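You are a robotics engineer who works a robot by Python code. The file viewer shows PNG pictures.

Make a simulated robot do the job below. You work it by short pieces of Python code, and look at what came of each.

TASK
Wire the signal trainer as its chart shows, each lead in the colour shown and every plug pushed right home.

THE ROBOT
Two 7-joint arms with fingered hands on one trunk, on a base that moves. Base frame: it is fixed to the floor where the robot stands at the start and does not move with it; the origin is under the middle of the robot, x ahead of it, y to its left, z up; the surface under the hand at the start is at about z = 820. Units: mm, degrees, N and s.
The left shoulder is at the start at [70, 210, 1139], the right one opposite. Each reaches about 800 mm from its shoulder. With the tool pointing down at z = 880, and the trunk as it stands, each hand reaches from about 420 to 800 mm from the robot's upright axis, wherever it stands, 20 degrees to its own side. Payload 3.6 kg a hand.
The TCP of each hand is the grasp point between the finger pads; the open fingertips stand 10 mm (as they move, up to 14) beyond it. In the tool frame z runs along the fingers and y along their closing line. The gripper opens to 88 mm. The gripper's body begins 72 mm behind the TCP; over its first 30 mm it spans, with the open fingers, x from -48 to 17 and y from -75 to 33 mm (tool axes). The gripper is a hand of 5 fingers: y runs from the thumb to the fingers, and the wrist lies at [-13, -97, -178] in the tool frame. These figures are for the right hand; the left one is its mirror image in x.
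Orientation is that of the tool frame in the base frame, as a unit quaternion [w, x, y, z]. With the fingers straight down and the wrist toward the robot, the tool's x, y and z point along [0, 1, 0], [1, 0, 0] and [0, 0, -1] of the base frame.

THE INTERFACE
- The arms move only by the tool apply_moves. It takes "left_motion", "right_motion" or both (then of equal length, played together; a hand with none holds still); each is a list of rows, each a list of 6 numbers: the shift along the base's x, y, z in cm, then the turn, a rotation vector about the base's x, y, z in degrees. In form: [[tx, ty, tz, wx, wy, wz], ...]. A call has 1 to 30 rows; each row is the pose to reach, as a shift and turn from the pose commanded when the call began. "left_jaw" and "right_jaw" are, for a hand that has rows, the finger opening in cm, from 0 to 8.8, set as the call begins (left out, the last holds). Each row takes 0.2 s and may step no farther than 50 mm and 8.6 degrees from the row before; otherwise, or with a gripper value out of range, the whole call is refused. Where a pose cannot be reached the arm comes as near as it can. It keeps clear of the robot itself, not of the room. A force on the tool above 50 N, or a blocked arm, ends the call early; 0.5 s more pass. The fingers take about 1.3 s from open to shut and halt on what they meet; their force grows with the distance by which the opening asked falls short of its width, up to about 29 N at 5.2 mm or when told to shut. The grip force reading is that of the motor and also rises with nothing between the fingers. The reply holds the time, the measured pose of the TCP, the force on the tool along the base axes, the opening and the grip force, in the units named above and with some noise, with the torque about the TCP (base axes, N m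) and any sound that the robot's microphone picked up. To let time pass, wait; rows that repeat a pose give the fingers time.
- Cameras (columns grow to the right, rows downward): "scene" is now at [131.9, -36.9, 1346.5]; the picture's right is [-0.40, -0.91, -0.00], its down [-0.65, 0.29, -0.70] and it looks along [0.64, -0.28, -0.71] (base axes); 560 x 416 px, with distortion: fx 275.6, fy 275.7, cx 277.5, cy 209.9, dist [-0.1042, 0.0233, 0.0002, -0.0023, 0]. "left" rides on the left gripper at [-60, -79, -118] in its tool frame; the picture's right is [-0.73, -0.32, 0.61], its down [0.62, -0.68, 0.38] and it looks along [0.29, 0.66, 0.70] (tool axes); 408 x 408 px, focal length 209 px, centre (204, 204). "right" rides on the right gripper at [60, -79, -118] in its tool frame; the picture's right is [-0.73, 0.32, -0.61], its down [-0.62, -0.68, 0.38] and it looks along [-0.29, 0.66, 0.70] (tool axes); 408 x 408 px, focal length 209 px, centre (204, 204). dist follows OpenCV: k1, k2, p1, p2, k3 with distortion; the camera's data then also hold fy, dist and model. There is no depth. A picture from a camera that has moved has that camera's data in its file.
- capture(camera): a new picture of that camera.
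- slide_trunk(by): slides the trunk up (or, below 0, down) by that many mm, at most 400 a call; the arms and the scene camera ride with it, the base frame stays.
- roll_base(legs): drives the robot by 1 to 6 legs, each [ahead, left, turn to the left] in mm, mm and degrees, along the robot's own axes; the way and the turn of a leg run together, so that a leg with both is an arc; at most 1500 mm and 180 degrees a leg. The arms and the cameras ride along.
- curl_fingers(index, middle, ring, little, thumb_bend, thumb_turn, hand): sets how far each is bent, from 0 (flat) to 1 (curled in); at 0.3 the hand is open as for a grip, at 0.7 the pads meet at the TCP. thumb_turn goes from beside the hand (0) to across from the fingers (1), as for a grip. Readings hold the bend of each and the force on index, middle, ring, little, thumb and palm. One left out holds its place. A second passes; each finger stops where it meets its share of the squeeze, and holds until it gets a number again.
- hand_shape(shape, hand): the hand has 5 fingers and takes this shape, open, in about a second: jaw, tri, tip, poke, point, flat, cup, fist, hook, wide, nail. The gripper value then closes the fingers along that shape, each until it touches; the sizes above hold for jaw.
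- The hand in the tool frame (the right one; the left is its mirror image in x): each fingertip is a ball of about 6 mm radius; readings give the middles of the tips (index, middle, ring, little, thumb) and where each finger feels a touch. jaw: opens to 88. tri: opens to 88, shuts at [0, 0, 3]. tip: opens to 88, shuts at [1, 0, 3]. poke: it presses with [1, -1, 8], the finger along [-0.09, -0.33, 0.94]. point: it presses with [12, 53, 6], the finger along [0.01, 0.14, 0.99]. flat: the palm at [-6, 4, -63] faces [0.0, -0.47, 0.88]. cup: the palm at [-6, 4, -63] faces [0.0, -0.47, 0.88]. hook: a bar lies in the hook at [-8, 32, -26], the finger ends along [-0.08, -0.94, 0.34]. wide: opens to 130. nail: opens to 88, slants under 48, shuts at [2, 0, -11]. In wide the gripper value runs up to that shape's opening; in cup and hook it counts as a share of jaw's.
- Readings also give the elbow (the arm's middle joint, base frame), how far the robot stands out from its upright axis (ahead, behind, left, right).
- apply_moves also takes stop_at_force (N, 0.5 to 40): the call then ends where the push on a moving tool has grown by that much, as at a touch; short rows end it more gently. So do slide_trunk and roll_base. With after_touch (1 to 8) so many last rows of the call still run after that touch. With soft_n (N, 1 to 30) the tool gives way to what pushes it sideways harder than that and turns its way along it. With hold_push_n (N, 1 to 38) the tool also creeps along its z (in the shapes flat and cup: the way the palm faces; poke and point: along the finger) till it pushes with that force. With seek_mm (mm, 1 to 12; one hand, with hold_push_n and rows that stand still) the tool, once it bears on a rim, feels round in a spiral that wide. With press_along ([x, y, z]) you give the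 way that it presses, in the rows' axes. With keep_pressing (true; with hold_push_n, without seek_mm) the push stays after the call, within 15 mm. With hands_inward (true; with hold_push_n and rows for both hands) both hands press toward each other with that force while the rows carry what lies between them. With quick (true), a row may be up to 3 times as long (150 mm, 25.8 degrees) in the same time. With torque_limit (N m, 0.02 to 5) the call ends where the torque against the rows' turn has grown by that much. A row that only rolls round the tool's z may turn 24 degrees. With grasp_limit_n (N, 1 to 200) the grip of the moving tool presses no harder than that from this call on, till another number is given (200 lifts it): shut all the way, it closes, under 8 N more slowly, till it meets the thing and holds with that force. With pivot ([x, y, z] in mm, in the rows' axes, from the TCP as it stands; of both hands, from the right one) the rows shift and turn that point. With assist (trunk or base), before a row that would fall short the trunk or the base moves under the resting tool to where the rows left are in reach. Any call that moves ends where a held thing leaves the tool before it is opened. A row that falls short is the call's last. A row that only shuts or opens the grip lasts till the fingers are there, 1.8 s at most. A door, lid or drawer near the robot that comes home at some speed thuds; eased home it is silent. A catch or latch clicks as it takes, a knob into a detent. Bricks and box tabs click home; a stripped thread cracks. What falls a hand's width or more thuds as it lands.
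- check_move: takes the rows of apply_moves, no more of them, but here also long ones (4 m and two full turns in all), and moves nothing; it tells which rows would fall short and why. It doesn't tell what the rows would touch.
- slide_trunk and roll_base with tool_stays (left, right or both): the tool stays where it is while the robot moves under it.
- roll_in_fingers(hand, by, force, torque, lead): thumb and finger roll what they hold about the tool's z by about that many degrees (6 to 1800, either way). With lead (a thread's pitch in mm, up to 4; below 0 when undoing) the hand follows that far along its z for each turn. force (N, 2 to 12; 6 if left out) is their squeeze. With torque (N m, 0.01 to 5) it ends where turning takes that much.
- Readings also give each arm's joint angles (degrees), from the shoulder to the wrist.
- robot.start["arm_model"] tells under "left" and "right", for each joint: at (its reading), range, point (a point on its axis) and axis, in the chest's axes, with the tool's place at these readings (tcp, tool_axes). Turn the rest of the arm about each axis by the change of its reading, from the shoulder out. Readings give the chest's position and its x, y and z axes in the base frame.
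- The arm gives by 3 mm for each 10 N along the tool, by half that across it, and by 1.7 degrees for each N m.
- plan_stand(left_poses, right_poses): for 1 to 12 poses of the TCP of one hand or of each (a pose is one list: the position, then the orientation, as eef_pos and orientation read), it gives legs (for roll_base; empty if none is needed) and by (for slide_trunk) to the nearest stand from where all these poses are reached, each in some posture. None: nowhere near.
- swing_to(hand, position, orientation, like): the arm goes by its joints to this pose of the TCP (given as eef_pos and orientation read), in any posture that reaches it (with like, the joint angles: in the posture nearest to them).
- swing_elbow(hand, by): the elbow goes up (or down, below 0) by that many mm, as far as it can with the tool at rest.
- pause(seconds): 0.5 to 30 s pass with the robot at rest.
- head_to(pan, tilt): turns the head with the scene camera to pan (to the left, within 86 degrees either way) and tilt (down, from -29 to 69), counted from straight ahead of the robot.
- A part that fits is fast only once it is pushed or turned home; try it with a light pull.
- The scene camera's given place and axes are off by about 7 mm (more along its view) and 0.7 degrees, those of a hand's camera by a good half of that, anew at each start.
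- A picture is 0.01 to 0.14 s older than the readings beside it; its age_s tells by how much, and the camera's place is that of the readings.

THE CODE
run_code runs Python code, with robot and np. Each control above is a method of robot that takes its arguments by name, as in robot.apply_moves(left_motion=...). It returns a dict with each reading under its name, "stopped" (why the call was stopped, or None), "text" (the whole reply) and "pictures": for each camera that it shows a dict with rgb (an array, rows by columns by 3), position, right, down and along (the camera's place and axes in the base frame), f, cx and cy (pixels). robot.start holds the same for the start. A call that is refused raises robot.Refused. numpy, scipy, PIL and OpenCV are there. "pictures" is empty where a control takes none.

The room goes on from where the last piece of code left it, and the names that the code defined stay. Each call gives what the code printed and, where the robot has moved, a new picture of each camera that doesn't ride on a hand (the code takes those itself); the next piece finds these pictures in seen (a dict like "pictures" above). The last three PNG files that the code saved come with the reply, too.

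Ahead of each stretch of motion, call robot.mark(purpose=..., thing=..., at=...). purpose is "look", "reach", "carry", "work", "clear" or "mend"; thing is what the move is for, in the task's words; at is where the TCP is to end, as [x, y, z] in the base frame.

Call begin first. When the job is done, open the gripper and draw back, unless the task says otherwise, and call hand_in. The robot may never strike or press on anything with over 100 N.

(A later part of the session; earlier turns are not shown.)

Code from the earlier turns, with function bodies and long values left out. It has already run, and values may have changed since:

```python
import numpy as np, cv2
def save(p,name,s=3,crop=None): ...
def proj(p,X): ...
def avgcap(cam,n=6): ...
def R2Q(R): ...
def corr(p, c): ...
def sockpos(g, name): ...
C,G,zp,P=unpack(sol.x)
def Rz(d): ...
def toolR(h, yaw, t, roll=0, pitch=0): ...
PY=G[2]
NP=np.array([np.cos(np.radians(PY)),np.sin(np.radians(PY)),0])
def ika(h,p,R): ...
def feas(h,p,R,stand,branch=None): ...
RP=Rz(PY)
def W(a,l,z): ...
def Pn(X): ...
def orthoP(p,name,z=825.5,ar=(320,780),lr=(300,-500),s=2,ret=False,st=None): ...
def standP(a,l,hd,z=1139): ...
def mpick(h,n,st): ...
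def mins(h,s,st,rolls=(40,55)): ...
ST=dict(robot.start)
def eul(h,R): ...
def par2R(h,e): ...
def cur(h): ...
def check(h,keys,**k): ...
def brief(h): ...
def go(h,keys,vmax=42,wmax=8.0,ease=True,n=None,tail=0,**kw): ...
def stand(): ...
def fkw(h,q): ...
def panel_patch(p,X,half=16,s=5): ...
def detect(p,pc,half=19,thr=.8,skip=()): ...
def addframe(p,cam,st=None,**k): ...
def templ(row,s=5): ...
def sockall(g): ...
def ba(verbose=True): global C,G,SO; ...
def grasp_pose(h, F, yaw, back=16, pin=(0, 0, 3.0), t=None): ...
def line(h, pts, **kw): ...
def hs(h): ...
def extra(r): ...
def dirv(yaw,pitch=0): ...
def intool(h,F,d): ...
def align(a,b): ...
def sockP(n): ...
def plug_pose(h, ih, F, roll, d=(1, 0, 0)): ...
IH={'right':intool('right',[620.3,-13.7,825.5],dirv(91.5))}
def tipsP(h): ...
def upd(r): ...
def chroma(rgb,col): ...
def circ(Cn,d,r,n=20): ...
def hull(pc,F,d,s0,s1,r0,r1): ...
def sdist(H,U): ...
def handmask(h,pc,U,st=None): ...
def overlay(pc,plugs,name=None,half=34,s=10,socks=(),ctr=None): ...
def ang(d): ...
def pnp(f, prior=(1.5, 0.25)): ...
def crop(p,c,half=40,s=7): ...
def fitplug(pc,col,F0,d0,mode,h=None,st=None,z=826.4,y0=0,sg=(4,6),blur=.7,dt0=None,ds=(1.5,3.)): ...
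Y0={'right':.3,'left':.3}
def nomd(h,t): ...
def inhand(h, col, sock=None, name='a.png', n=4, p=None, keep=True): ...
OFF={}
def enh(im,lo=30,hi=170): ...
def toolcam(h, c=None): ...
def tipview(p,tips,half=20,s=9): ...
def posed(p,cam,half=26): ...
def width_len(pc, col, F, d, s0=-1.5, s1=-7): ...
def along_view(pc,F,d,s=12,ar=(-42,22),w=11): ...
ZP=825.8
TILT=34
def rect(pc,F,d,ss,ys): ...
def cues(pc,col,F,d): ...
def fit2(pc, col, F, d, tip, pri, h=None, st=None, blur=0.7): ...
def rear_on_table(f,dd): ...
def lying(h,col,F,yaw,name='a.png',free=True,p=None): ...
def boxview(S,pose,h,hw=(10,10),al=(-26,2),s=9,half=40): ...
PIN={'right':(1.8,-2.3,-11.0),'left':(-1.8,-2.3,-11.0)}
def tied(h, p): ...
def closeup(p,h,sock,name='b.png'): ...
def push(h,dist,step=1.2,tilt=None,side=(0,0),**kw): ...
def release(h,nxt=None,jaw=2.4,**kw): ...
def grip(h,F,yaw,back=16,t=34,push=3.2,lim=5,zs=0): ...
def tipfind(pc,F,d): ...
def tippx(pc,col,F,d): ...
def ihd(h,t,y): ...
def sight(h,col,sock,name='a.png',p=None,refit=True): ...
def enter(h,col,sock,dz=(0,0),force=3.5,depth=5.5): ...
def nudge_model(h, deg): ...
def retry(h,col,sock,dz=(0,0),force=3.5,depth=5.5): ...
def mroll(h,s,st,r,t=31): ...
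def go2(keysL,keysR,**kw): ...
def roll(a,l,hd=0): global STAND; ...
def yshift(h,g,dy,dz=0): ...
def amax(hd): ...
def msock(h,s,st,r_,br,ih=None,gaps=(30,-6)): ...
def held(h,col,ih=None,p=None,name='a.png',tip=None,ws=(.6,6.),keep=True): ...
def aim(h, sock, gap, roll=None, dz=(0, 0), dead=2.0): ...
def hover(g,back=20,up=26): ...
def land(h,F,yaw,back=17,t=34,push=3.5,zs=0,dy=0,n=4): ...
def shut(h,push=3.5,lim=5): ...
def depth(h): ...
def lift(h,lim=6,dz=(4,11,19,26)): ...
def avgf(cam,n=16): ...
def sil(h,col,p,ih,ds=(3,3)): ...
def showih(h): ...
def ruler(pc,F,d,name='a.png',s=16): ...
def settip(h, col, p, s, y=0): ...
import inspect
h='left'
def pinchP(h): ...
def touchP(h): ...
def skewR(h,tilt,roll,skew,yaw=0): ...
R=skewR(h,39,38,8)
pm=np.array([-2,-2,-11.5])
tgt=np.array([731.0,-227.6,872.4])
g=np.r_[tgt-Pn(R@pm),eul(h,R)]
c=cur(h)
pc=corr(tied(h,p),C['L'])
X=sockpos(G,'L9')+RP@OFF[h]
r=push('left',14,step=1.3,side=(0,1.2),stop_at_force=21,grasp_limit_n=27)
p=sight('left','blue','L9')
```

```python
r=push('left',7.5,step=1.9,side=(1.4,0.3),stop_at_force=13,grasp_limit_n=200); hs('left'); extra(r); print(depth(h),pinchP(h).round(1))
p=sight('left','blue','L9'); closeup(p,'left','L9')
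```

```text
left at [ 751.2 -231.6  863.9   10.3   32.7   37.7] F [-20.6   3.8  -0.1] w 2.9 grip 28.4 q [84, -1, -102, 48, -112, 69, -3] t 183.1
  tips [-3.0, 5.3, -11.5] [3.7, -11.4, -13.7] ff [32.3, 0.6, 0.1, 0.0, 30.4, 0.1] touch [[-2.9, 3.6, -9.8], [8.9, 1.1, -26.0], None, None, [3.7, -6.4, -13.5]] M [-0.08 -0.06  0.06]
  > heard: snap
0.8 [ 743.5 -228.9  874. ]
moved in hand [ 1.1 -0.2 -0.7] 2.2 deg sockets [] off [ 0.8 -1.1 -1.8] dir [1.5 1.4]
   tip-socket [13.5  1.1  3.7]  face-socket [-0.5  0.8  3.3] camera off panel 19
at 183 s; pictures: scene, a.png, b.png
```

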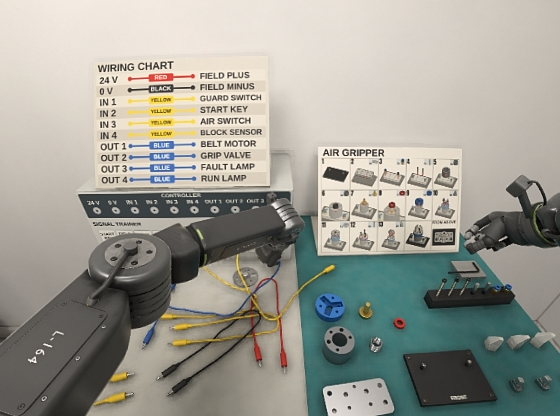

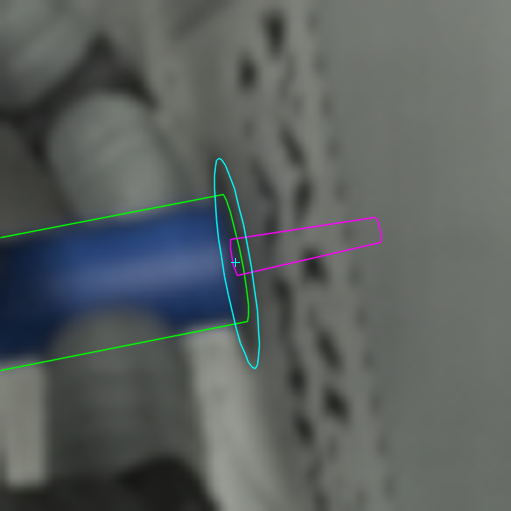

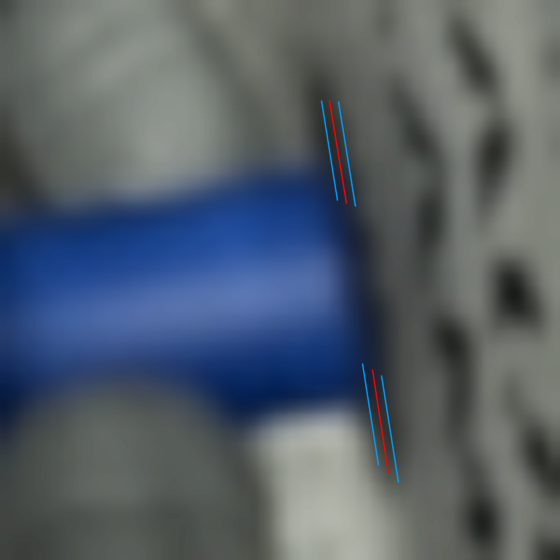

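```python
def release(h,unload=8,jaw=2.3,**kw):
    c=cur(h); R=RP.T@par2R(h,c[3:]); up=-R[:,2]; up[0]=0; up/=np.linalg.norm(up)
    robot.mark(purpose='clear',thing='plug in its socket',at=list(W(*(c[:3]+30*up-[22+unload,0,0]))))
    if unload>0: r=line(h,[c-[unload*u,0,0,0,0,0] for u in(.4,.8,1)]); extra(r); c=cur(h)
    pts=[c-[.4,0,0,0,0,0]]*2+[np.r_[c[:3]+up*u-[b,0,0],c[3:]] for u,b in((3,1.5),(10,5),(20,12),(30,22))]
    r=line(h,pts,jaw=jaw); extra(r); return r
r=release('left',unload=10)
p=avgcap('left',4); save(p['rgb'],'a.png',2) if 's' in inspect.signature(save).parameters or True else None
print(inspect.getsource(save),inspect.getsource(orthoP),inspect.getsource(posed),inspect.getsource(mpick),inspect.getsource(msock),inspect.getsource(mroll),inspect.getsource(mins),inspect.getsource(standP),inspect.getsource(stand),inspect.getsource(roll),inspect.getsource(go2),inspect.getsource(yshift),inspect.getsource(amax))
```

```text
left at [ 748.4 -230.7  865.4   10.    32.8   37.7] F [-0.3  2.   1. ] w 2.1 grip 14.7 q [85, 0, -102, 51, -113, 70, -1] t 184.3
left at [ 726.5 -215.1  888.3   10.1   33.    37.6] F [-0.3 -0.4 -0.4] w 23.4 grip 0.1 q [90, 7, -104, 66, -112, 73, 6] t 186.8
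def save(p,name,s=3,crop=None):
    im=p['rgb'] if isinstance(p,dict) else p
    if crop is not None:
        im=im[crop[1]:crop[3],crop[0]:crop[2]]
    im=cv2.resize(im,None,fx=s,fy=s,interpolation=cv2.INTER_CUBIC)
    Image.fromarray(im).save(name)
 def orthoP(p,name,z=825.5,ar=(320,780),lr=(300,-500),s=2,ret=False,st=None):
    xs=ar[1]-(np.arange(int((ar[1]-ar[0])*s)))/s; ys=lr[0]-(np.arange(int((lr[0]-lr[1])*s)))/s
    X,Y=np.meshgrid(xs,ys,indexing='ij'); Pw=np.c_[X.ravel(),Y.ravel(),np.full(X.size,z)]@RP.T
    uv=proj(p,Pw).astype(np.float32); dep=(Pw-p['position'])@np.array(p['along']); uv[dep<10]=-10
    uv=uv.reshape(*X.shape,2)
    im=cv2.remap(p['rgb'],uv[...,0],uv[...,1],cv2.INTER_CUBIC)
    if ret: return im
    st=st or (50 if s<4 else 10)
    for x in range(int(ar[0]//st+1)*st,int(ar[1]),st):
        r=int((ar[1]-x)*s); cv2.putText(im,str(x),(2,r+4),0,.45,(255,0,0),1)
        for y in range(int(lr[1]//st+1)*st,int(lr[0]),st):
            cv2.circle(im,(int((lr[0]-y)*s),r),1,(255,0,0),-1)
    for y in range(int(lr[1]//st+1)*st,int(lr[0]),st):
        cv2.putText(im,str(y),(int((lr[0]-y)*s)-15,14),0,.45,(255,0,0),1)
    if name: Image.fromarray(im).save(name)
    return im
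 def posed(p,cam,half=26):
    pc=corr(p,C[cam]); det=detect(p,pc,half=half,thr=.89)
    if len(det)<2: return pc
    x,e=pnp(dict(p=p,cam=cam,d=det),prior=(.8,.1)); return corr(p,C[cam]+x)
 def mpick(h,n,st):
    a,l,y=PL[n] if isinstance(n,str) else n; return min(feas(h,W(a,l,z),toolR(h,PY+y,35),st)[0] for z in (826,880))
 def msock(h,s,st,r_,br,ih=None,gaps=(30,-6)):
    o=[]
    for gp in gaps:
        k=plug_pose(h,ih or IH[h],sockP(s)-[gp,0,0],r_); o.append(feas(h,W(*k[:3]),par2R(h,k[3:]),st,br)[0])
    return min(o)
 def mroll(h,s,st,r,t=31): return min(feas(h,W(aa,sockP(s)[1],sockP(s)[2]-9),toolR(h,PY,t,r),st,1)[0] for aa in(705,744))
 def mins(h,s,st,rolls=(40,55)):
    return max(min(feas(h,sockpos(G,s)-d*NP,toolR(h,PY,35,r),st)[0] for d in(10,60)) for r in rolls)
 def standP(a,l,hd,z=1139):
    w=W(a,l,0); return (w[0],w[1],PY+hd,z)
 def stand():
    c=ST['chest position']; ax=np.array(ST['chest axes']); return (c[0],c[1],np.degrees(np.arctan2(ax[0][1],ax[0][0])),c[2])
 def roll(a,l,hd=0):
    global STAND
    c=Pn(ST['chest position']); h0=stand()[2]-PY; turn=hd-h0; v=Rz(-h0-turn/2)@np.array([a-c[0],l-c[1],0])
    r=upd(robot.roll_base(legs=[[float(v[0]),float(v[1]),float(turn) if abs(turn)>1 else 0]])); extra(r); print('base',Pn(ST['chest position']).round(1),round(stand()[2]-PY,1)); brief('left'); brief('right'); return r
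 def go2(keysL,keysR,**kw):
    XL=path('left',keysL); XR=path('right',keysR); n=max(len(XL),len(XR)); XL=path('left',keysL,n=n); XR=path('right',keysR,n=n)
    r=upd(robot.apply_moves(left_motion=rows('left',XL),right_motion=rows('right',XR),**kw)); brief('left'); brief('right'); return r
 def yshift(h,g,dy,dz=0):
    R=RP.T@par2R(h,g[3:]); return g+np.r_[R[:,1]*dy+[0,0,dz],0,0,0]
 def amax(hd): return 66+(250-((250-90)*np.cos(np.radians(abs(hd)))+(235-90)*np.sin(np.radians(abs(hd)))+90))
at 187 s; pictures: scene, a.png
```

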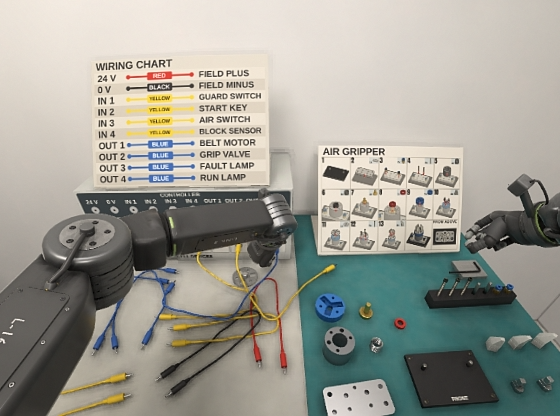

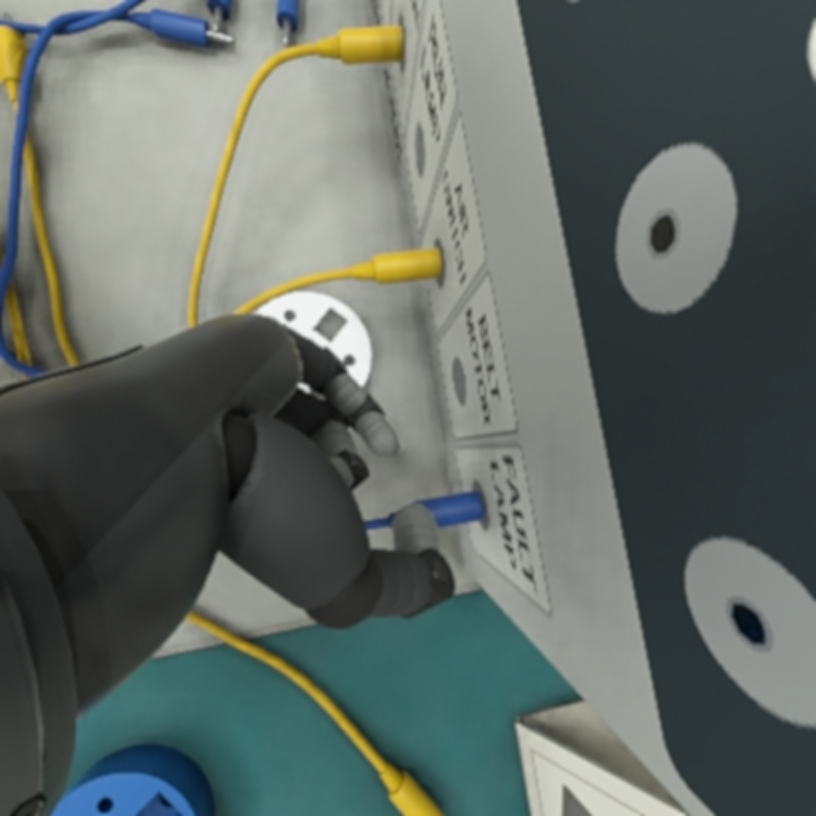

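```python
ps=avgcap('scene',8); pcs=posed(ps,'S')
orthoP(pcs,'a.png',ZP,(360,770),(270,-420),1.6)
orthoP(pcs,'b.png',ZP,(440,760),(240,-80),3.3)
print(PIN,Y0,TILT)
```

```text
{'right': (1.8, -2.3, -11.0), 'left': (-1.8, -2.3, -11.0)} {'right': 0.3, 'left': 0.3} 34
at 187 s; pictures: a.png, b.png
```

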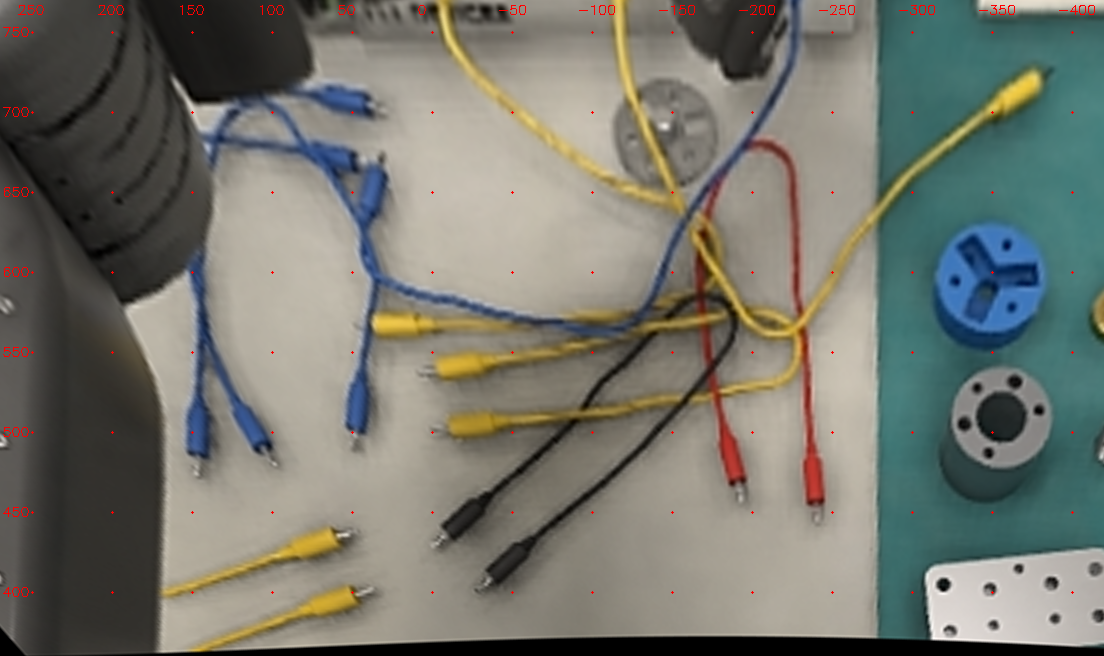

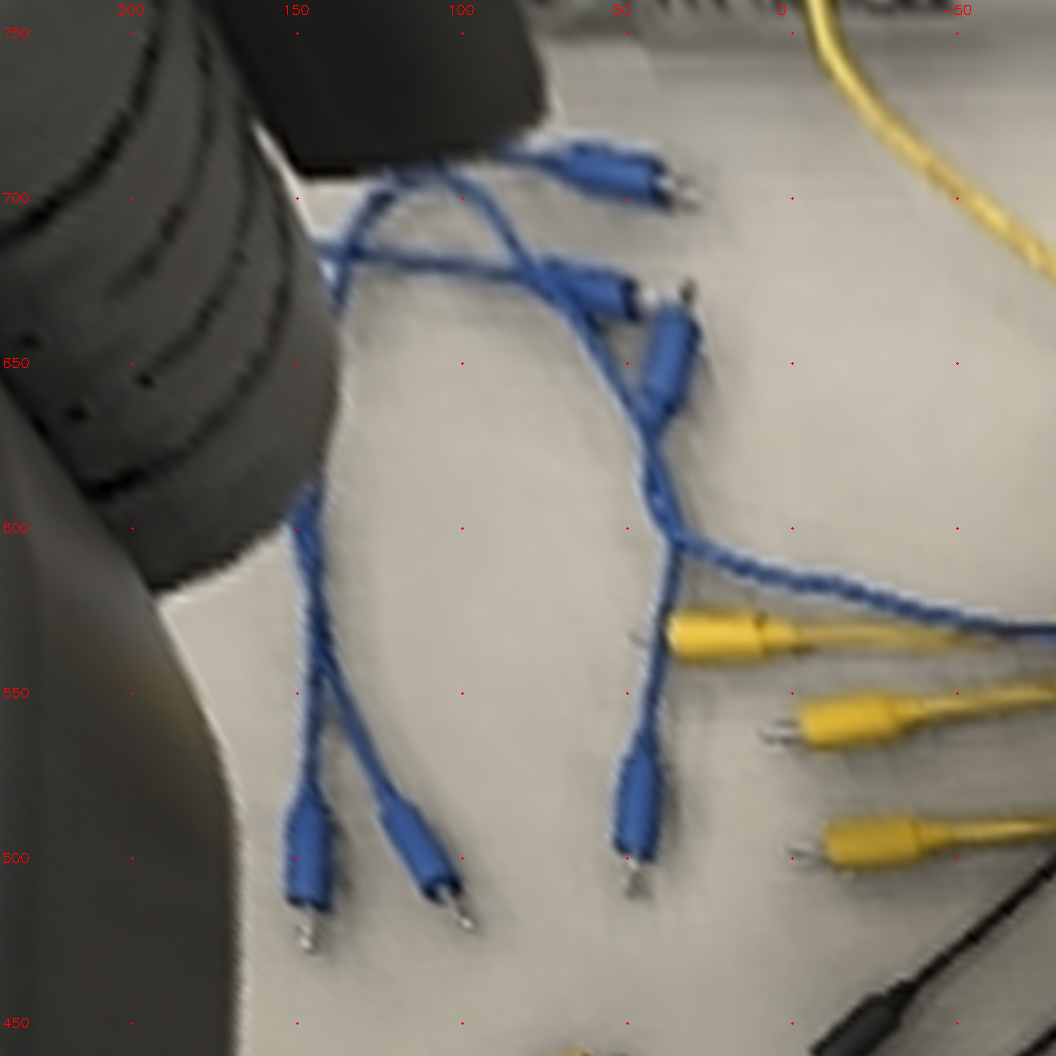

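```python
st=stand(); print(Pn(ST['chest position']))
for n,(a,l,y) in dict(D1=(503,113,-148),D2=(515,47,-184),A2=(671,61,-103),A1=(706,53,-101),B1=(652,36,-15),C2=(499,147,-180)).items():
    print(n,[[round(feas('left',W(a,l,z),toolR('left',PY+y,34),st,br)[0]) for z in(826,880)] for br in(1,-1)], feas('left',W(a,l,826),toolR('left',PY+y,34),st,1)[1])
for s in('L6','L8','L4'):
    print(s,[(r_,round(mroll('left',s,st,r_,t=33))) for r_ in(0,10,15,20,25,40)])
for s in ('U4','U6','U8','U9'):
    print(s,[(r_,round(mroll('left',s,st,r_,t=33))) for r_ in(0,10,15,20,25,40,55)])
print([ (j['range']) for j in robot.start['arm_model']['left']['joints']] if 'joints' in robot.start['arm_model']['left'] else robot.start['arm_model']['left'])
```

```text
[  65.88 -219.05 1133.1 ]
D1 [[14, 12], [12, 11]] [  92.28   62.59 -127.53   73.35  -23.1    67.19  113.07]
D2 [[-1, -3], [-2, -3]] [  96.51   35.2  -144.83   61.43  -13.52   82.46   90.52]
A2 [[24, 18], [40, 39]] [  88.25   50.5  -122.57   65.68  -15.5    32.1   144.92]
A1 [[25, 19], [35, 38]] [  85.13   43.91 -119.49   55.    -15.42   34.82  147.2 ]
B1 [[9, 8], [6, 3]] [ 100.91   34.62 -137.71  101.93 -139.82   70.29   -2.18]
C2 [[-9, -10], [-9, -11]] [  96.22   40.94 -153.7    52.25   -9.6    90.27   80.48]
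L6 [(0, 6), (10, 11), (15, 13), (20, 16), (25, 19), (40, 28)]
L8 [(0, 4), (10, 10), (15, 12), (20, 15), (25, 18), (40, 26)]
L4 [(0, 8), (10, 13), (15, 16), (20, 18), (25, 21), (40, 29)]
U4 [(0, 6), (10, 11), (15, 13), (20, 15), (25, 17), (40, 22), (55, 29)]
U6 [(0, 5), (10, 9), (15, 11), (20, 13), (25, 16), (40, 23), (55, 29)]
U8 [(0, 2), (10, 8), (15, 10), (20, 13), (25, 15), (40, 22), (55, 31)]
U9 [(0, -3), (10, 4), (15, 8), (20, 11), (25, 14), (40, 23), (55, 30)]
{'at': [139.3, 18.83, -99.33, 111.92, 98.86, -80.83, 91.52], 'range': [[-66.0, 170.0], [-23.0, 147.0], [-147.0, 147.0], [2.0, 144.0], [-164.0, 164.0], [-81.0, 81.0], [-172.0, 172.0]], 'point': [[67.9, 143.9, 0.1], [67.9, 211.8, 0.0], [124.6, 241.6, 66.1], [266.4, 284.0, 224.3], [293.8, 190.6, 232.1], [309.0, -4.9, 204.3], [342.2, -5.0, 160.5]], 'axis': [[0.0, -1.0, 0.0014], [-0.7594, 0.0009, 0.6507], [-0.6158, -0.3238, -0.7183], [0.7153, 0.1525, -0.682], [-0.0767, 0.9871, 0.1404], [-0.7965, 0.0241, -0.6042], [-0.6043, 0.0013, 0.7967]], 'slides': [False, False, False, False, False, False, False], 'tcp': [406.4, -17.8, 26.8], 'tool_axes': [[-0.0012, 1.0, -0.0025], [1.0, 0.0013, 0.0031], [0.0031, -0.0025, -1.0]]}
at 187 s; pictures: none, as the robot has not moved
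```

```python
h='left'; F=np.array([491.5,106.5]); yaw=-148
g=grasp_pose(h,[F[0],F[1],828.6],yaw,back=18.5,pin=PIN[h],t=34); hv=hover(g,20,36); print(g.round(1),hv.round(1))
keys=[[672,-170,945,-15,34,25],[585,0,945,-90,34,8],hv]
r=check(h,keys)
ih=(np.array([-1.8,-2.3,-11.0])+18*nomd(h,32),nomd(h,32))
pre=plug_pose(h,ih,sockP('L6')-[25,0,0],15); print(pre.round(1))
r=check(h,keys+[g,g+[0,0,60,0,0,0],[560,40,960,-90,34,5],[650,-60,920,-15,33,12],pre,pre+[35,0,0,0,0,0]])
```

```text
[ 504.5  111.9  818.5 -148.    34.     0. ] [ 521.4  122.5  854.5 -148.    34.     0. ]
22 rows: left hand would fall short: row 17, 18, 19, 20, 21, 22 (row 17: joint 7 at its end (1 is at the shoulder); short by 18.0 mm and 6.0 degrees; another posture of the arm reaches the last pose; with assist the robot looks for a place from which the rows are in reach)
left fingertips at the last pose, as now bent (base frame): [[544.0, -37.0, 865.0], [562.0, -12.0, 883.0], [575.0, -4.0, 882.0], [585.0, 1.0, 881.0], [534.0, -3.0, 865.0]]
[714.9 -77.2 863.5   0.   32.   15. ]
45 rows: left hand would fall short: row 12, 13, 14, 15, 16, 17, 18, 19 (row 12: joint 7 at its end (1 is at the shoulder); short by 34.0 mm and 14.0 degrees; another posture of the arm reaches the last pose; with assist the robot looks for a place from which the rows are in reach)
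left fingertips at the last pose, as now bent (base frame): [[703.0, -255.0, 869.0], [676.0, -263.0, 892.0], [661.0, -262.0, 893.0], [650.0, -260.0, 893.0], [693.0, -288.0, 879.0]]
at 187 s; pictures: scene
```

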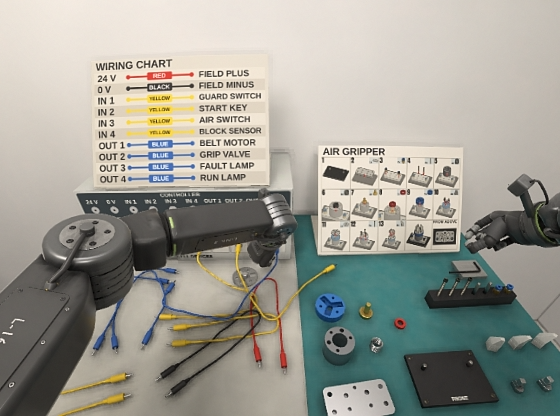

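```python
def fs(h,a,l,z,yaw,t,rl,st,sheet=0):
    # margin on a given wrist winding (0: the one used at the sockets)
    c=np.array([st[0],st[1],st[3]]); Rc=Rz(st[2]); o=ika(h,Rc.T@(W(a,l,z)-c),Rc.T@toolR(h,PY+yaw,t,rl))
    if o is None: return -99,None
    Q,mg,E=o; mg=mg.copy(); sg=1 if h=='left' else -1
    mg[(E[:,1]*sg<150)&(E[:,0]<230)]=-50; mg[(E[:,2]+st[3]<930)&(E[:,0]>230)]=-50
    tau=Q[:,4]+Q[:,6]; ex=-115-abs(yaw-(st[2]-PY))*(1 if (yaw-(st[2]-PY))*sg<0 else -1)+360*sheet
    mg[abs(tau-ex)>150]=-60
    i=mg.argmax(); return mg[i],Q[i]
st=stand()
for y in(0,-30,-60,-90,-105,-120,-135,-148,-180):
    m,q=fs('left',503,113,826,y,34,0,st); print(y,round(m),q.round() if q is not None else None)
```

```text
0 1 [ -65.  143.   17.  129.   39.  -78. -151.]
-30 10 [ -56.  135.    0.  132.    5.  -63. -162.]
-60 19 [ -19.   36.   18.  125. -140.   60. -130.]
-90 24 [ -42.  109.   -3.  109. -138.  -10.  -92.]
-105 15 [ -51.  120.   -2.  100. -145.  -28.  -88.]
-120 8 [ -58.  128.   -1.   91. -150.  -44.  -89.]
-135 1 [ -65.  135.   -0.   81. -152.  -57.  -93.]
-148 -3 [ -69.  140.    2.   73. -156.  -67.  -96.]
-180 -12 [  99.   14.  157.   58. -140.  -93. -121.]
at 187 s; pictures: none, as the robot has not moved
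```

```python
def fs(h,a,l,z,yaw,t,rl,st,sheet=0,sb=0):
    c=np.array([st[0],st[1],st[3]]); Rc=Rz(st[2]); o=ika(h,Rc.T@(W(a,l,z)-c),Rc.T@toolR(h,PY+yaw,t,rl))
    if o is None: return -99,None
    Q,mg,E=o; mg=mg.copy(); sg=1 if h=='left' else -1
    mg[(E[:,1]*sg<150)&(E[:,0]<230)]=-50; mg[(E[:,2]+st[3]<930)&(E[:,0]>230)]=-50
    tau=Q[:,4]+Q[:,6]; ex=-115+sg*(yaw-(st[2]-PY))+360*sheet
    mg[abs(tau-ex)>150]=-60
    if sb==0: mg[Q[:,1]>90]=-60
    i=mg.argmax(); return mg[i],Q[i]
print('sheet 0 pick margins, D1 at yaw -148 ; base l across')
for zt in(1040,1139,1250,1350):
    for hd in(0,-10):
        print(zt,hd,[round(fs('left',503,113,822,-148,34,0,standP(66 if hd==0 else 40,l,hd,zt))[0]) for l in(-400,-300,-200,-100,0,100,200,300,400,500)])
print('sheet 1 pick')
for zt in(1040,1139,1250,1350):
    print(zt,[round(fs('left',503,113,822,-148,34,0,standP(66,l,0,zt),1)[0]) for l in(-400,-300,-200,-100,0,100,200,300,400,500)])
print('sheet 1 socket L6 roll 15; base l across')
for zt in(1040,1139,1250,1350):
    for hd in(0,10):
        print(zt,hd,[round(min(fs('left',aa,-76.5,864,0,33,15,standP(66 if hd==0 else 40,l,hd,zt),1)[0] for aa in(710,748))) for l in(-700,-600,-500,-400,-300,-200,-100,0,100)])
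```

```text
sheet 0 pick margins, D1 at yaw -148 ; base l across
1040 0 [-99, -10, -4, -3, -6, 0, 6, 10, 6, -99]
1040 -10 [-99, -9, -1, 0, -1, -4, 7, 12, 10, -99]
1139 0 [-99, -10, -4, -2, -2, 0, 7, 7, -4, -99]
1139 -10 [-99, -10, -3, -1, -1, -3, 5, 6, 3, -99]
1250 0 [-99, -99, -4, -1, 1, 3, 6, 3, -99, -99]
1250 -10 [-99, -99, -5, -2, 0, 4, 7, 7, -99, -99]
1350 0 [-99, -99, -99, 2, 7, 4, 2, -99, -99, -99]
1350 -10 [-99, -99, -99, 5, 5, 8, 7, -99, -99, -99]
sheet 1 pick
1040 [-99, -3, 11, 24, 32, 39, 45, 31, 11, -99]
1139 [-99, 1, 17, 30, 34, 43, 45, 28, 7, -99]
1250 [-99, -99, 17, 32, 40, 43, 39, 21, -99, -99]
1350 [-99, -99, -99, 20, 30, 29, 16, -99, -99, -99]
sheet 1 socket L6 roll 15; base l across
1040 0 [-99, 25, 19, 15, 7, 1, 1, -99, -99]
1040 10 [-99, -99, 14, 19, 17, 10, -99, -99, -99]
1139 0 [-99, 23, 24, 14, 5, -1, -2, -99, -99]
1139 10 [-99, -99, -2, 19, 15, -99, -99, -99, -99]
1250 0 [-99, -99, 25, 17, 8, 4, -99, -99, -99]
1250 10 [-99, -99, -99, -99, -99, -99, -99, -99, -99]
1350 0 [-99, -99, -99, -99, -99, -99, -99, -99, -99]
1350 10 [-99, -99, -99, -99, -99, -99, -99, -99, -99]
at 187 s; pictures: none, as the robot has not moved
```

```python
def handpts(h):
    s=1 if h=='right' else -1
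    P=[[0,0,8],[2,18,-5],[2,-18,-5],[20,55,-40],[-48,50,-30],[-48,10,-45],[0,-57,-50],[-48,33,-90],[17,-75,-90],[-48,-75,-90],[17,33,-90]]
    P=[np.array([p[0]*s,p[1],p[2]],float) for p in P]
    rad=[2,4,4,0,0,0,0,0,0,0,0]
    P+= [np.array([60.*s,-79,-118]),np.array([-13.*s,-97,-178])]; rad+=[25,45]
    return np.array(P),np.array(rad)
def swingcheck(h,q0,q1,n=12):
    P,rad=handpts(h)
    for u in np.linspace(0,1,n):
        q=np.array(q0)+(np.array(q1)-np.array(q0))*u; o=fkw(h,q); p,R=o[0],o[1]
        X=(p+P@R.T)@RP; print('%.2f'%u,Pn(p).round(),eul(h,R).round(),'min z %.0f (%d) max a %.0f'%((X[:,2]-rad).min(),(X[:,2]-rad).argmin(),(X[:,0]+rad).max()))
st=stand()
m,q1=fs(h,*hv,st,1); print(m,q1.round())
k0=np.array([660,-170,945,15,34,35.]); m,q0=fs(h,*k0,st,0); print(m,q0.round(),ST['left_joint angles'])
swingcheck(h,q0,q1)
print('direct'); swingcheck(h,ST['left_joint angles'],q1)
```

```text
9.930493536763322 [  99.   59. -135.   69.  -18.   71.  112.]
16.925054024068373 [ 117.    9. -130.   91.  -90.   63.   24.] [89.5, 7.4, -103.8, 66.0, -111.6, 72.6, 5.7]
0.00 [ 660. -170.  945.] [15. 34. 35.] min z 915 (4) max a 668
0.09 [ 661. -129.  932.] [37. 26. 40.] min z 905 (4) max a 673
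0.18 [655. -89. 918.] [60. 17. 41.] min z 896 (4) max a 670
0.27 [645. -53. 903.] [82.  8. 39.] min z 890 (4) max a 660
0.36 [630. -21. 889.] [-258.    3.   34.] min z 880 (1) max a 662
0.45 [613.   8. 877.] [-239.    0.   27.] min z 868 (0) max a 669
0.55 [595.  32. 866.] [-223.    1.   21.] min z 857 (0) max a 671
0.64 [577.  53. 858.] [-207.    4.   14.] min z 849 (0) max a 668
0.73 [559.  71. 853.] [-192.   10.    8.] min z 844 (0) max a 661
0.82 [544.  88. 851.] [-177.   17.    4.] min z 841 (0) max a 648
0.91 [531. 105. 851.] [-163.   25.    1.] min z 842 (0) max a 631
1.00 [521. 124. 854.] [-148.   34.    0.] min z 846 (0) max a 615
direct
0.00 [ 725. -214.  889.] [10. 33. 38.] min z 858 (4) max a 732
0.09 [ 721. -161.  873.] [31. 25. 41.] min z 846 (4) max a 736
0.18 [ 711. -111.  859.] [53. 16. 42.] min z 838 (4) max a 730
0.27 [695. -63. 848.] [75.  8. 39.] min z 834 (4) max a 715
0.36 [675. -21. 838.] [95.  2. 35.] min z 828 (1) max a 700
0.45 [651.  16. 831.] [-246.   -0.   29.] min z 822 (0) max a 700
0.55 [625.  46. 827.] [-229.   -0.   22.] min z 818 (0) max a 695
0.64 [599.  70. 827.] [-212.    3.   16.] min z 817 (0) max a 686
0.73 [574.  89. 829.] [-196.    8.   10.] min z 819 (0) max a 673
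0.82 [552. 102. 834.] [-180.   15.    5.] min z 825 (0) max a 655
0.91 [534. 113. 843.] [-164.   24.    2.] min z 834 (0) max a 634
1.00 [521. 124. 854.] [-148.   34.    0.] min z 846 (0) max a 615
at 187 s; pictures: none, as the robot has not moved
```

```python
hv=hover(g,24,55); m,q1=fs(h,*hv,st,1); print(m,q1.round())
robot.mark(purpose='reach',thing='blue lead for RUN LAMP',at=list(W(*g[:3])))
r=go(h,[np.array([665,-175,945,18,33,36.])],jaw=2.1)
swingcheck(h,ST['left_joint angles'],q1,6)
def swing(h,k,q):
    r=upd(robot.swing_to(hand=h,position=[float(x) for x in W(*k[:3])],orientation=[float(x) for x in R2Q(par2R(h,k[3:]))],like=[float(x) for x in q])); extra(r); brief(h); return r
r=swing(h,hv,q1)
p=avgcap(h,4); F1,y1=lying(h,'blue',F,yaw,p=p); save(p,'b.png',2.4)
```

```text
8.44400642922993 [ 103.   59. -137.   69.  -17.   73.  113.]
left at [ 665.2 -173.8  946.2   17.7   33.1   36.1] F [-0.4  0.3  0.1] w 21.5 grip 0.0 q [110, 13, -119, 89, -97, 72, 24] t 188.2
0.00 [ 663. -173.  946.] [18. 33. 36.] min z 916 (4) max a 671
0.20 [653. -76. 914.] [65. 15. 39.] min z 895 (4) max a 671
0.40 [620.   1. 887.] [-251.    3.   30.] min z 878 (0) max a 669
0.60 [579.  55. 870.] [-215.    5.   16.] min z 860 (0) max a 672
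0.80 [545.  92. 865.] [-181.   16.    5.] min z 856 (0) max a 652
1.00 [524. 126. 873.] [-148.   34.    0.] min z 864 (0) max a 618
left at [ 524.6  124.6  873.5 -147.8   33.8   -0. ] F [ 0.2 -0.1  0.6] w 21.5 grip 0.1 q [101, 60, -133, 70, -20, 73, 115] t 190.2
flat fit [490.2 106.1 825.8] [-148.8   -0. ] 0.085 -0.14
free fit [490.4 104.1 821.2] [-144.7  -10.2]
at 190 s; pictures: scene, a.png, b.png
```

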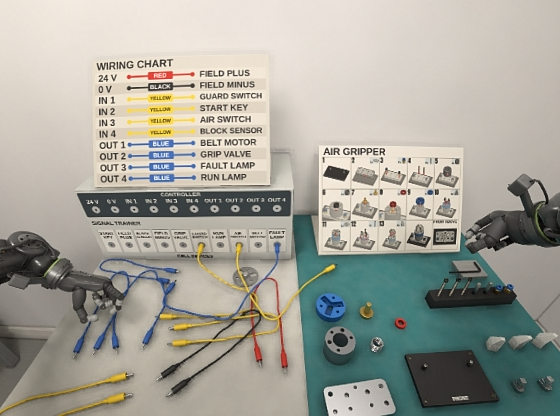

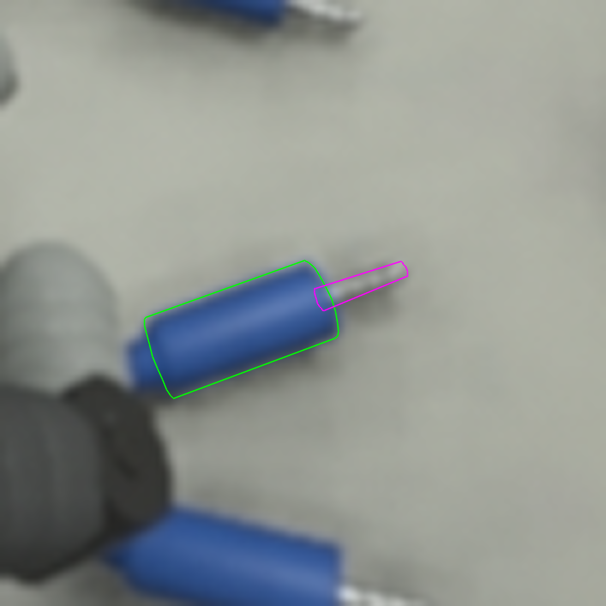

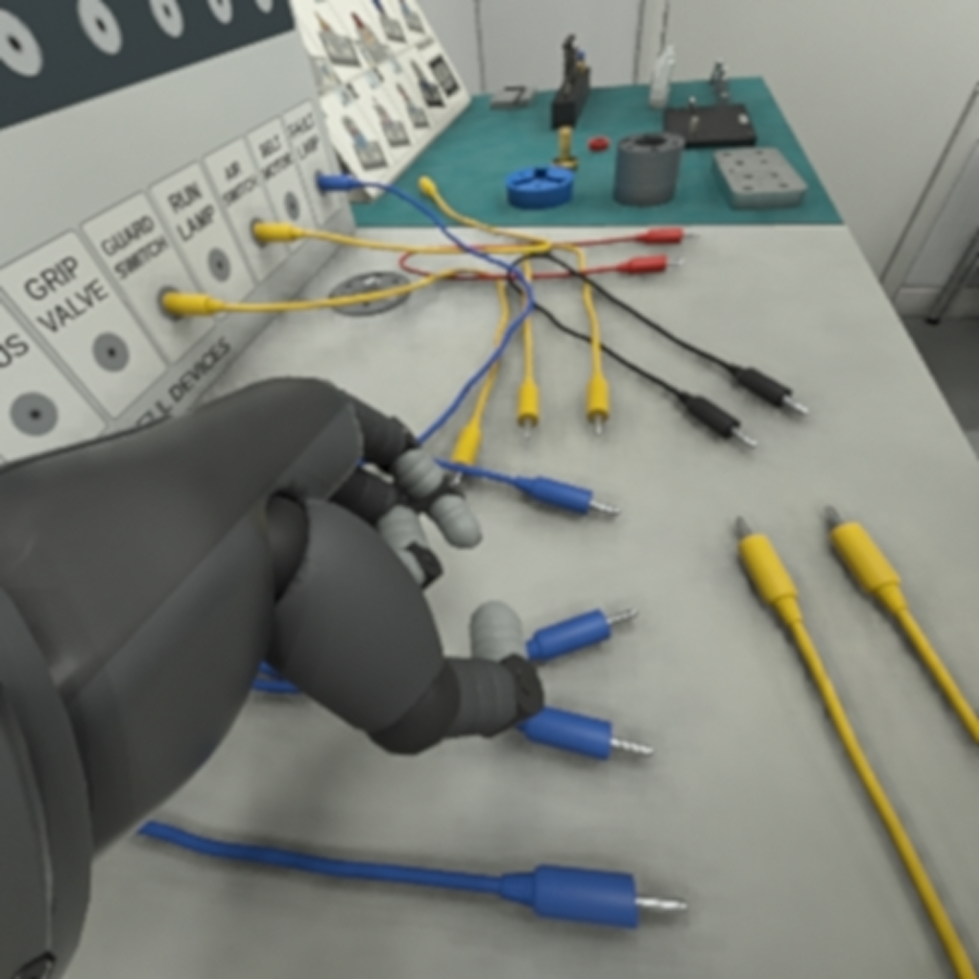

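```python
pc=corr(p,C['L']); Fc,dc,q_,e_=fitplug(pc,'blue',W(485,147,ZP),RP@dirv(-180),'table',z=ZP,h=h); print('C2',Pn(Fc).round(1),ang(dc))
land(h,F1,y1,back=18.5,t=34,dy=2.0)
```

```text
C2 [484.8 147.  825.8] [177.6  -0. ]
left at [ 505.6  109.6  822.3 -149.2   34.    -0.6] F [ 3.4 -1.7 13.8] w 20.5 grip 0.0 q [90, 61, -126, 72, -22, 68, 112] t 192.7
left at [ 504.4  109.8  827.  -149.    34.1   -0.8] F [-0.7 -0.3  8.9] w 22.3 grip 0.1 q [91, 62, -126, 72, -23, 68, 112] t 194.0
  tips [-1.2, 17.5, -10.9] [-0.4, -19.7, -11.1] ff [0.0, 0.0, 0.0, 0.1, 8.0, 0.0] touch [None, None, None, None, [6.2, -35.6, -11.6]] M [0.28 0.07 0.07]
  ballsP [array([517.7,  97.5, 836.9]), array([499.2, 129.8, 836.1])] touchP [array([496. , 146.3, 832.6])]
at 194 s; pictures: scene
```

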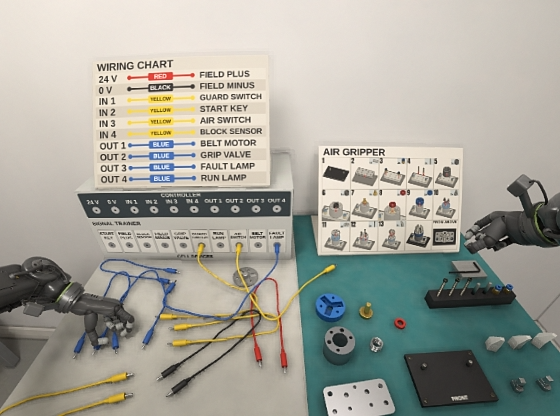

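```python
c=cur(h); robot.mark(purpose='mend',thing='blue plug for RUN LAMP, away from its neighbour',at=list(W(*yshift(h,c,18,-8)[:3])))
pts=[yshift(h,c,s,dz) for s,dz in((1,3.6),(5,3.6),(9,1.8),(12.5,-1),(15.5,-4),(18,-5.8))]
r=line(h,pts,stop_at_force=12); hs(h); tipsP(h)
p=avgcap(h,4); F2=F1[:2]+11*(RP.T@par2R(h,c[3:]))[:2,1]; F2,y2=lying(h,'blue',F2,y1+5,p=p,free=False); save(p,'b.png',2.4)
```

```text
left at [ 512.6   94.2  817.7 -149.1   34.4   -1.3] F [ 0.8  0.5 -0.3] w 20.8 grip 0.0 q [89, 60, -125, 72, -22, 67, 112] t 196.7
  tips [-1.2, 17.5, -10.9] [-2.5, -17.2, -11.0] ff [0.0, 0.0, 0.0, 0.1, 0.1, 0.1] touch None M [ 0.03  0.02 -0.04]
  ballsP [array([526. ,  82. , 827.8]), array([507.3, 111.3, 827.8])] touchP []
flat fit [496.4  91.  825.8] [-149.3   -0. ] 0.072 -0.13
at 197 s; pictures: scene, a.png, b.png
```

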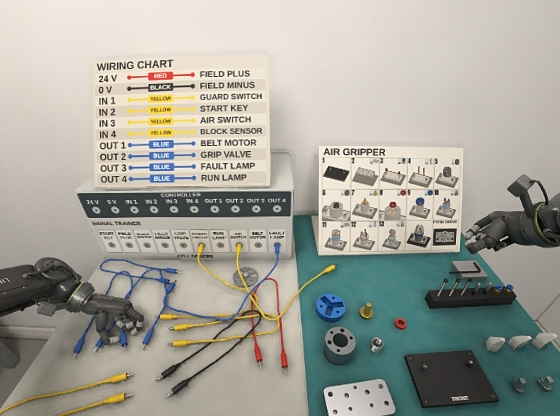

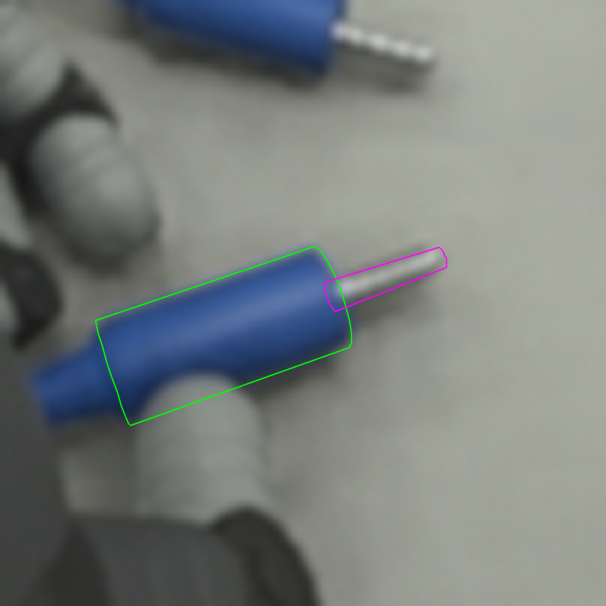

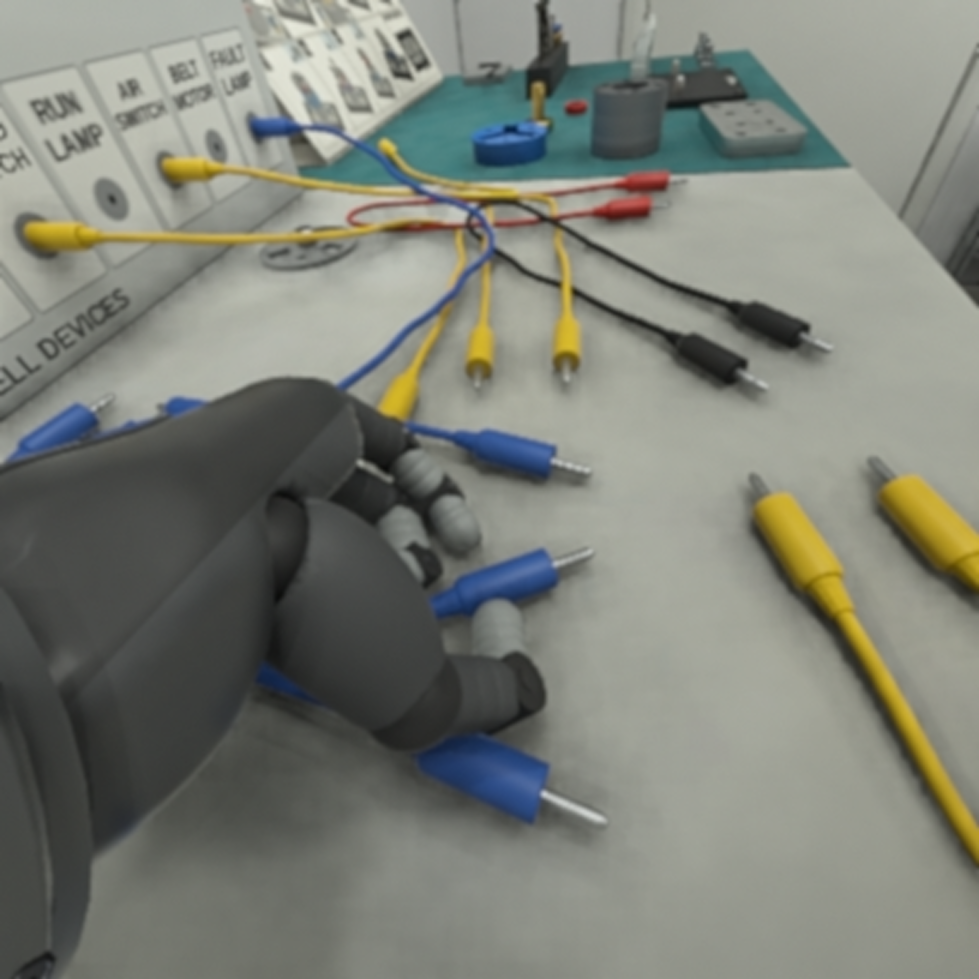

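```python
c=cur(h); k=yshift(h,c,-1.8)+np.r_[1.4*dirv(c[3]),0,0,0]
robot.mark(purpose='reach',thing='blue plug for RUN LAMP',at=list(W(*k[:3])))
r=line(h,[k]*3,hold_push_n=3.5,press_along=[0,0,-1]); hs(h); tipsP(h)
shut(h); print(depth(h))
```

```text
left at [ 512.3   95.8  816.1 -149.1   34.3   -1.2] F [ 0.7 -0.6  3.4] w 20.9 grip 0.1 q [89, 60, -125, 72, -22, 66, 112] t 197.7
  tips [-1.2, 17.5, -10.9] [-1.5, -16.0, -11.3] ff [0.3, 0.0, 0.0, 0.0, 2.9, 0.0] touch [None, None, None, None, [0.4, -18.5, -5.6]] M [ 0.06 -0.    0.  ]
  ballsP [array([525.6,  83.6, 826.1]), array([508.4, 112.3, 825.9])] touchP [array([505.8, 113.5, 820.1])]
left at [ 512.3   95.7  815.2 -149.3   34.3   -1.2] F [0.3 0.7 2.9] w 8.2 grip 4.7 q [89, 60, -125, 72, -22, 66, 112] t 199.1
  tips [-3.5, 8.6, -11.2] [-3.0, -12.9, -12.4] ff [4.5, 0.1, 0.3, 0.4, 6.2, 0.1] touch [[-2.3, 4.4, -11.0], None, [29.7, 18.5, -24.3], None, [-1.2, -10.0, -10.2]] M [ 0.03 -0.01  0.02]
  ballsP [array([519.5,  90.2, 826.6]), array([509.5, 109.3, 826.9])] touchP [array([518.2,  94.3, 825.7]), array([554.6,  99.4, 818.9]), array([511.2, 106.9, 824.1])]
1.8
at 199 s; pictures: scene
```

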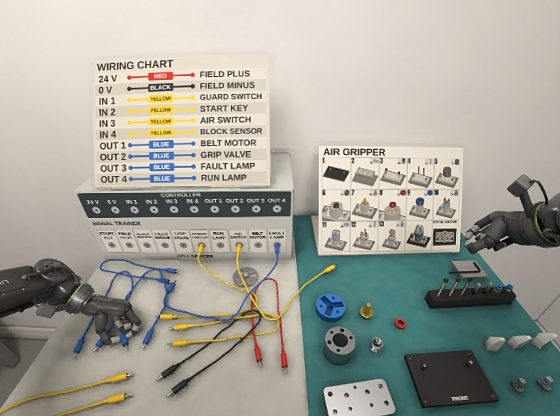

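```python
robot.mark(purpose='carry',thing='blue plug to RUN LAMP',at=list(W(715,-77,864)))
lift(h,lim=6)
p=held(h,'blue'); save(p,'b.png',2.4)
st=stand()
for k in ([520,100,900,-135,34,0],[560,105,950,-90,34,5],[600,105,950,-45,34,10],[630,105,930,-15,33,15],[640,105,920,0,33,15]):
    m,q=fs(h,*k,st,1); print(k,round(m),q.round())
for bl in(-380,-420,-460,-500):
    print(bl,[round(fs(h,aa,-76.5,864,0,32,15,standP(66,bl,0,1133),1)[0]) for aa in(640,710,748)],[round(fs(h,aa,-176.5,864,0,32,15,standP(66,bl,0,1133),1)[0]) for aa in(640,710,748)])
```

```text
left at [ 512.5   95.5  839.7 -149.1   34.4   -1.4] F [-0.  -0.3  1. ] w 6.8 grip 2.7 q [93, 62, -125, 75, -24, 68, 115] t 200.5
  tips [-3.0, 7.8, -9.9] [-2.5, -13.2, -11.8] ff [2.9, 0.0, 0.0, 0.0, 2.8, 0.0] touch [[-2.8, 3.5, -9.9], None, None, None, [-2.2, -8.8, -10.9]] M [-0.    0.05  0.01]
  shallow by 0.5
in tool [-17.9  -0.8  -0.2] tilt 36.3 yaw 5.0 back 18.7 axis-pinch [-0.2  0.3 -0.3] edge -0.24 th 16.6
[520, 100, 900, -135, 34, 0] 20 [ 102.   71. -124.   86.  -31.   61.  135.]
[560, 105, 950, -90, 34, 5] 38 [ 84.  84. -90. 105. 106. -43.  26.]
[600, 105, 950, -45, 34, 10] 27 [ 100.   78. -107.  116.   58.  -54.  109.]
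[630, 105, 930, -15, 33, 15] 16 [ 114.   61. -127.  110.   56.  -65.  150.]
[640, 105, 920, 0, 33, 15] 7 [ 110.   54. -126.  106.   58.  -73.  165.]
-380 [5, 12, 18] [-5, 4, 10]
-420 [9, 16, 22] [-1, 7, 12]
-460 [14, 20, 25] [3, 11, 16]
-500 [19, 25, 28] [6, 14, 20]
at 201 s; pictures: scene, a.png, b.png
```

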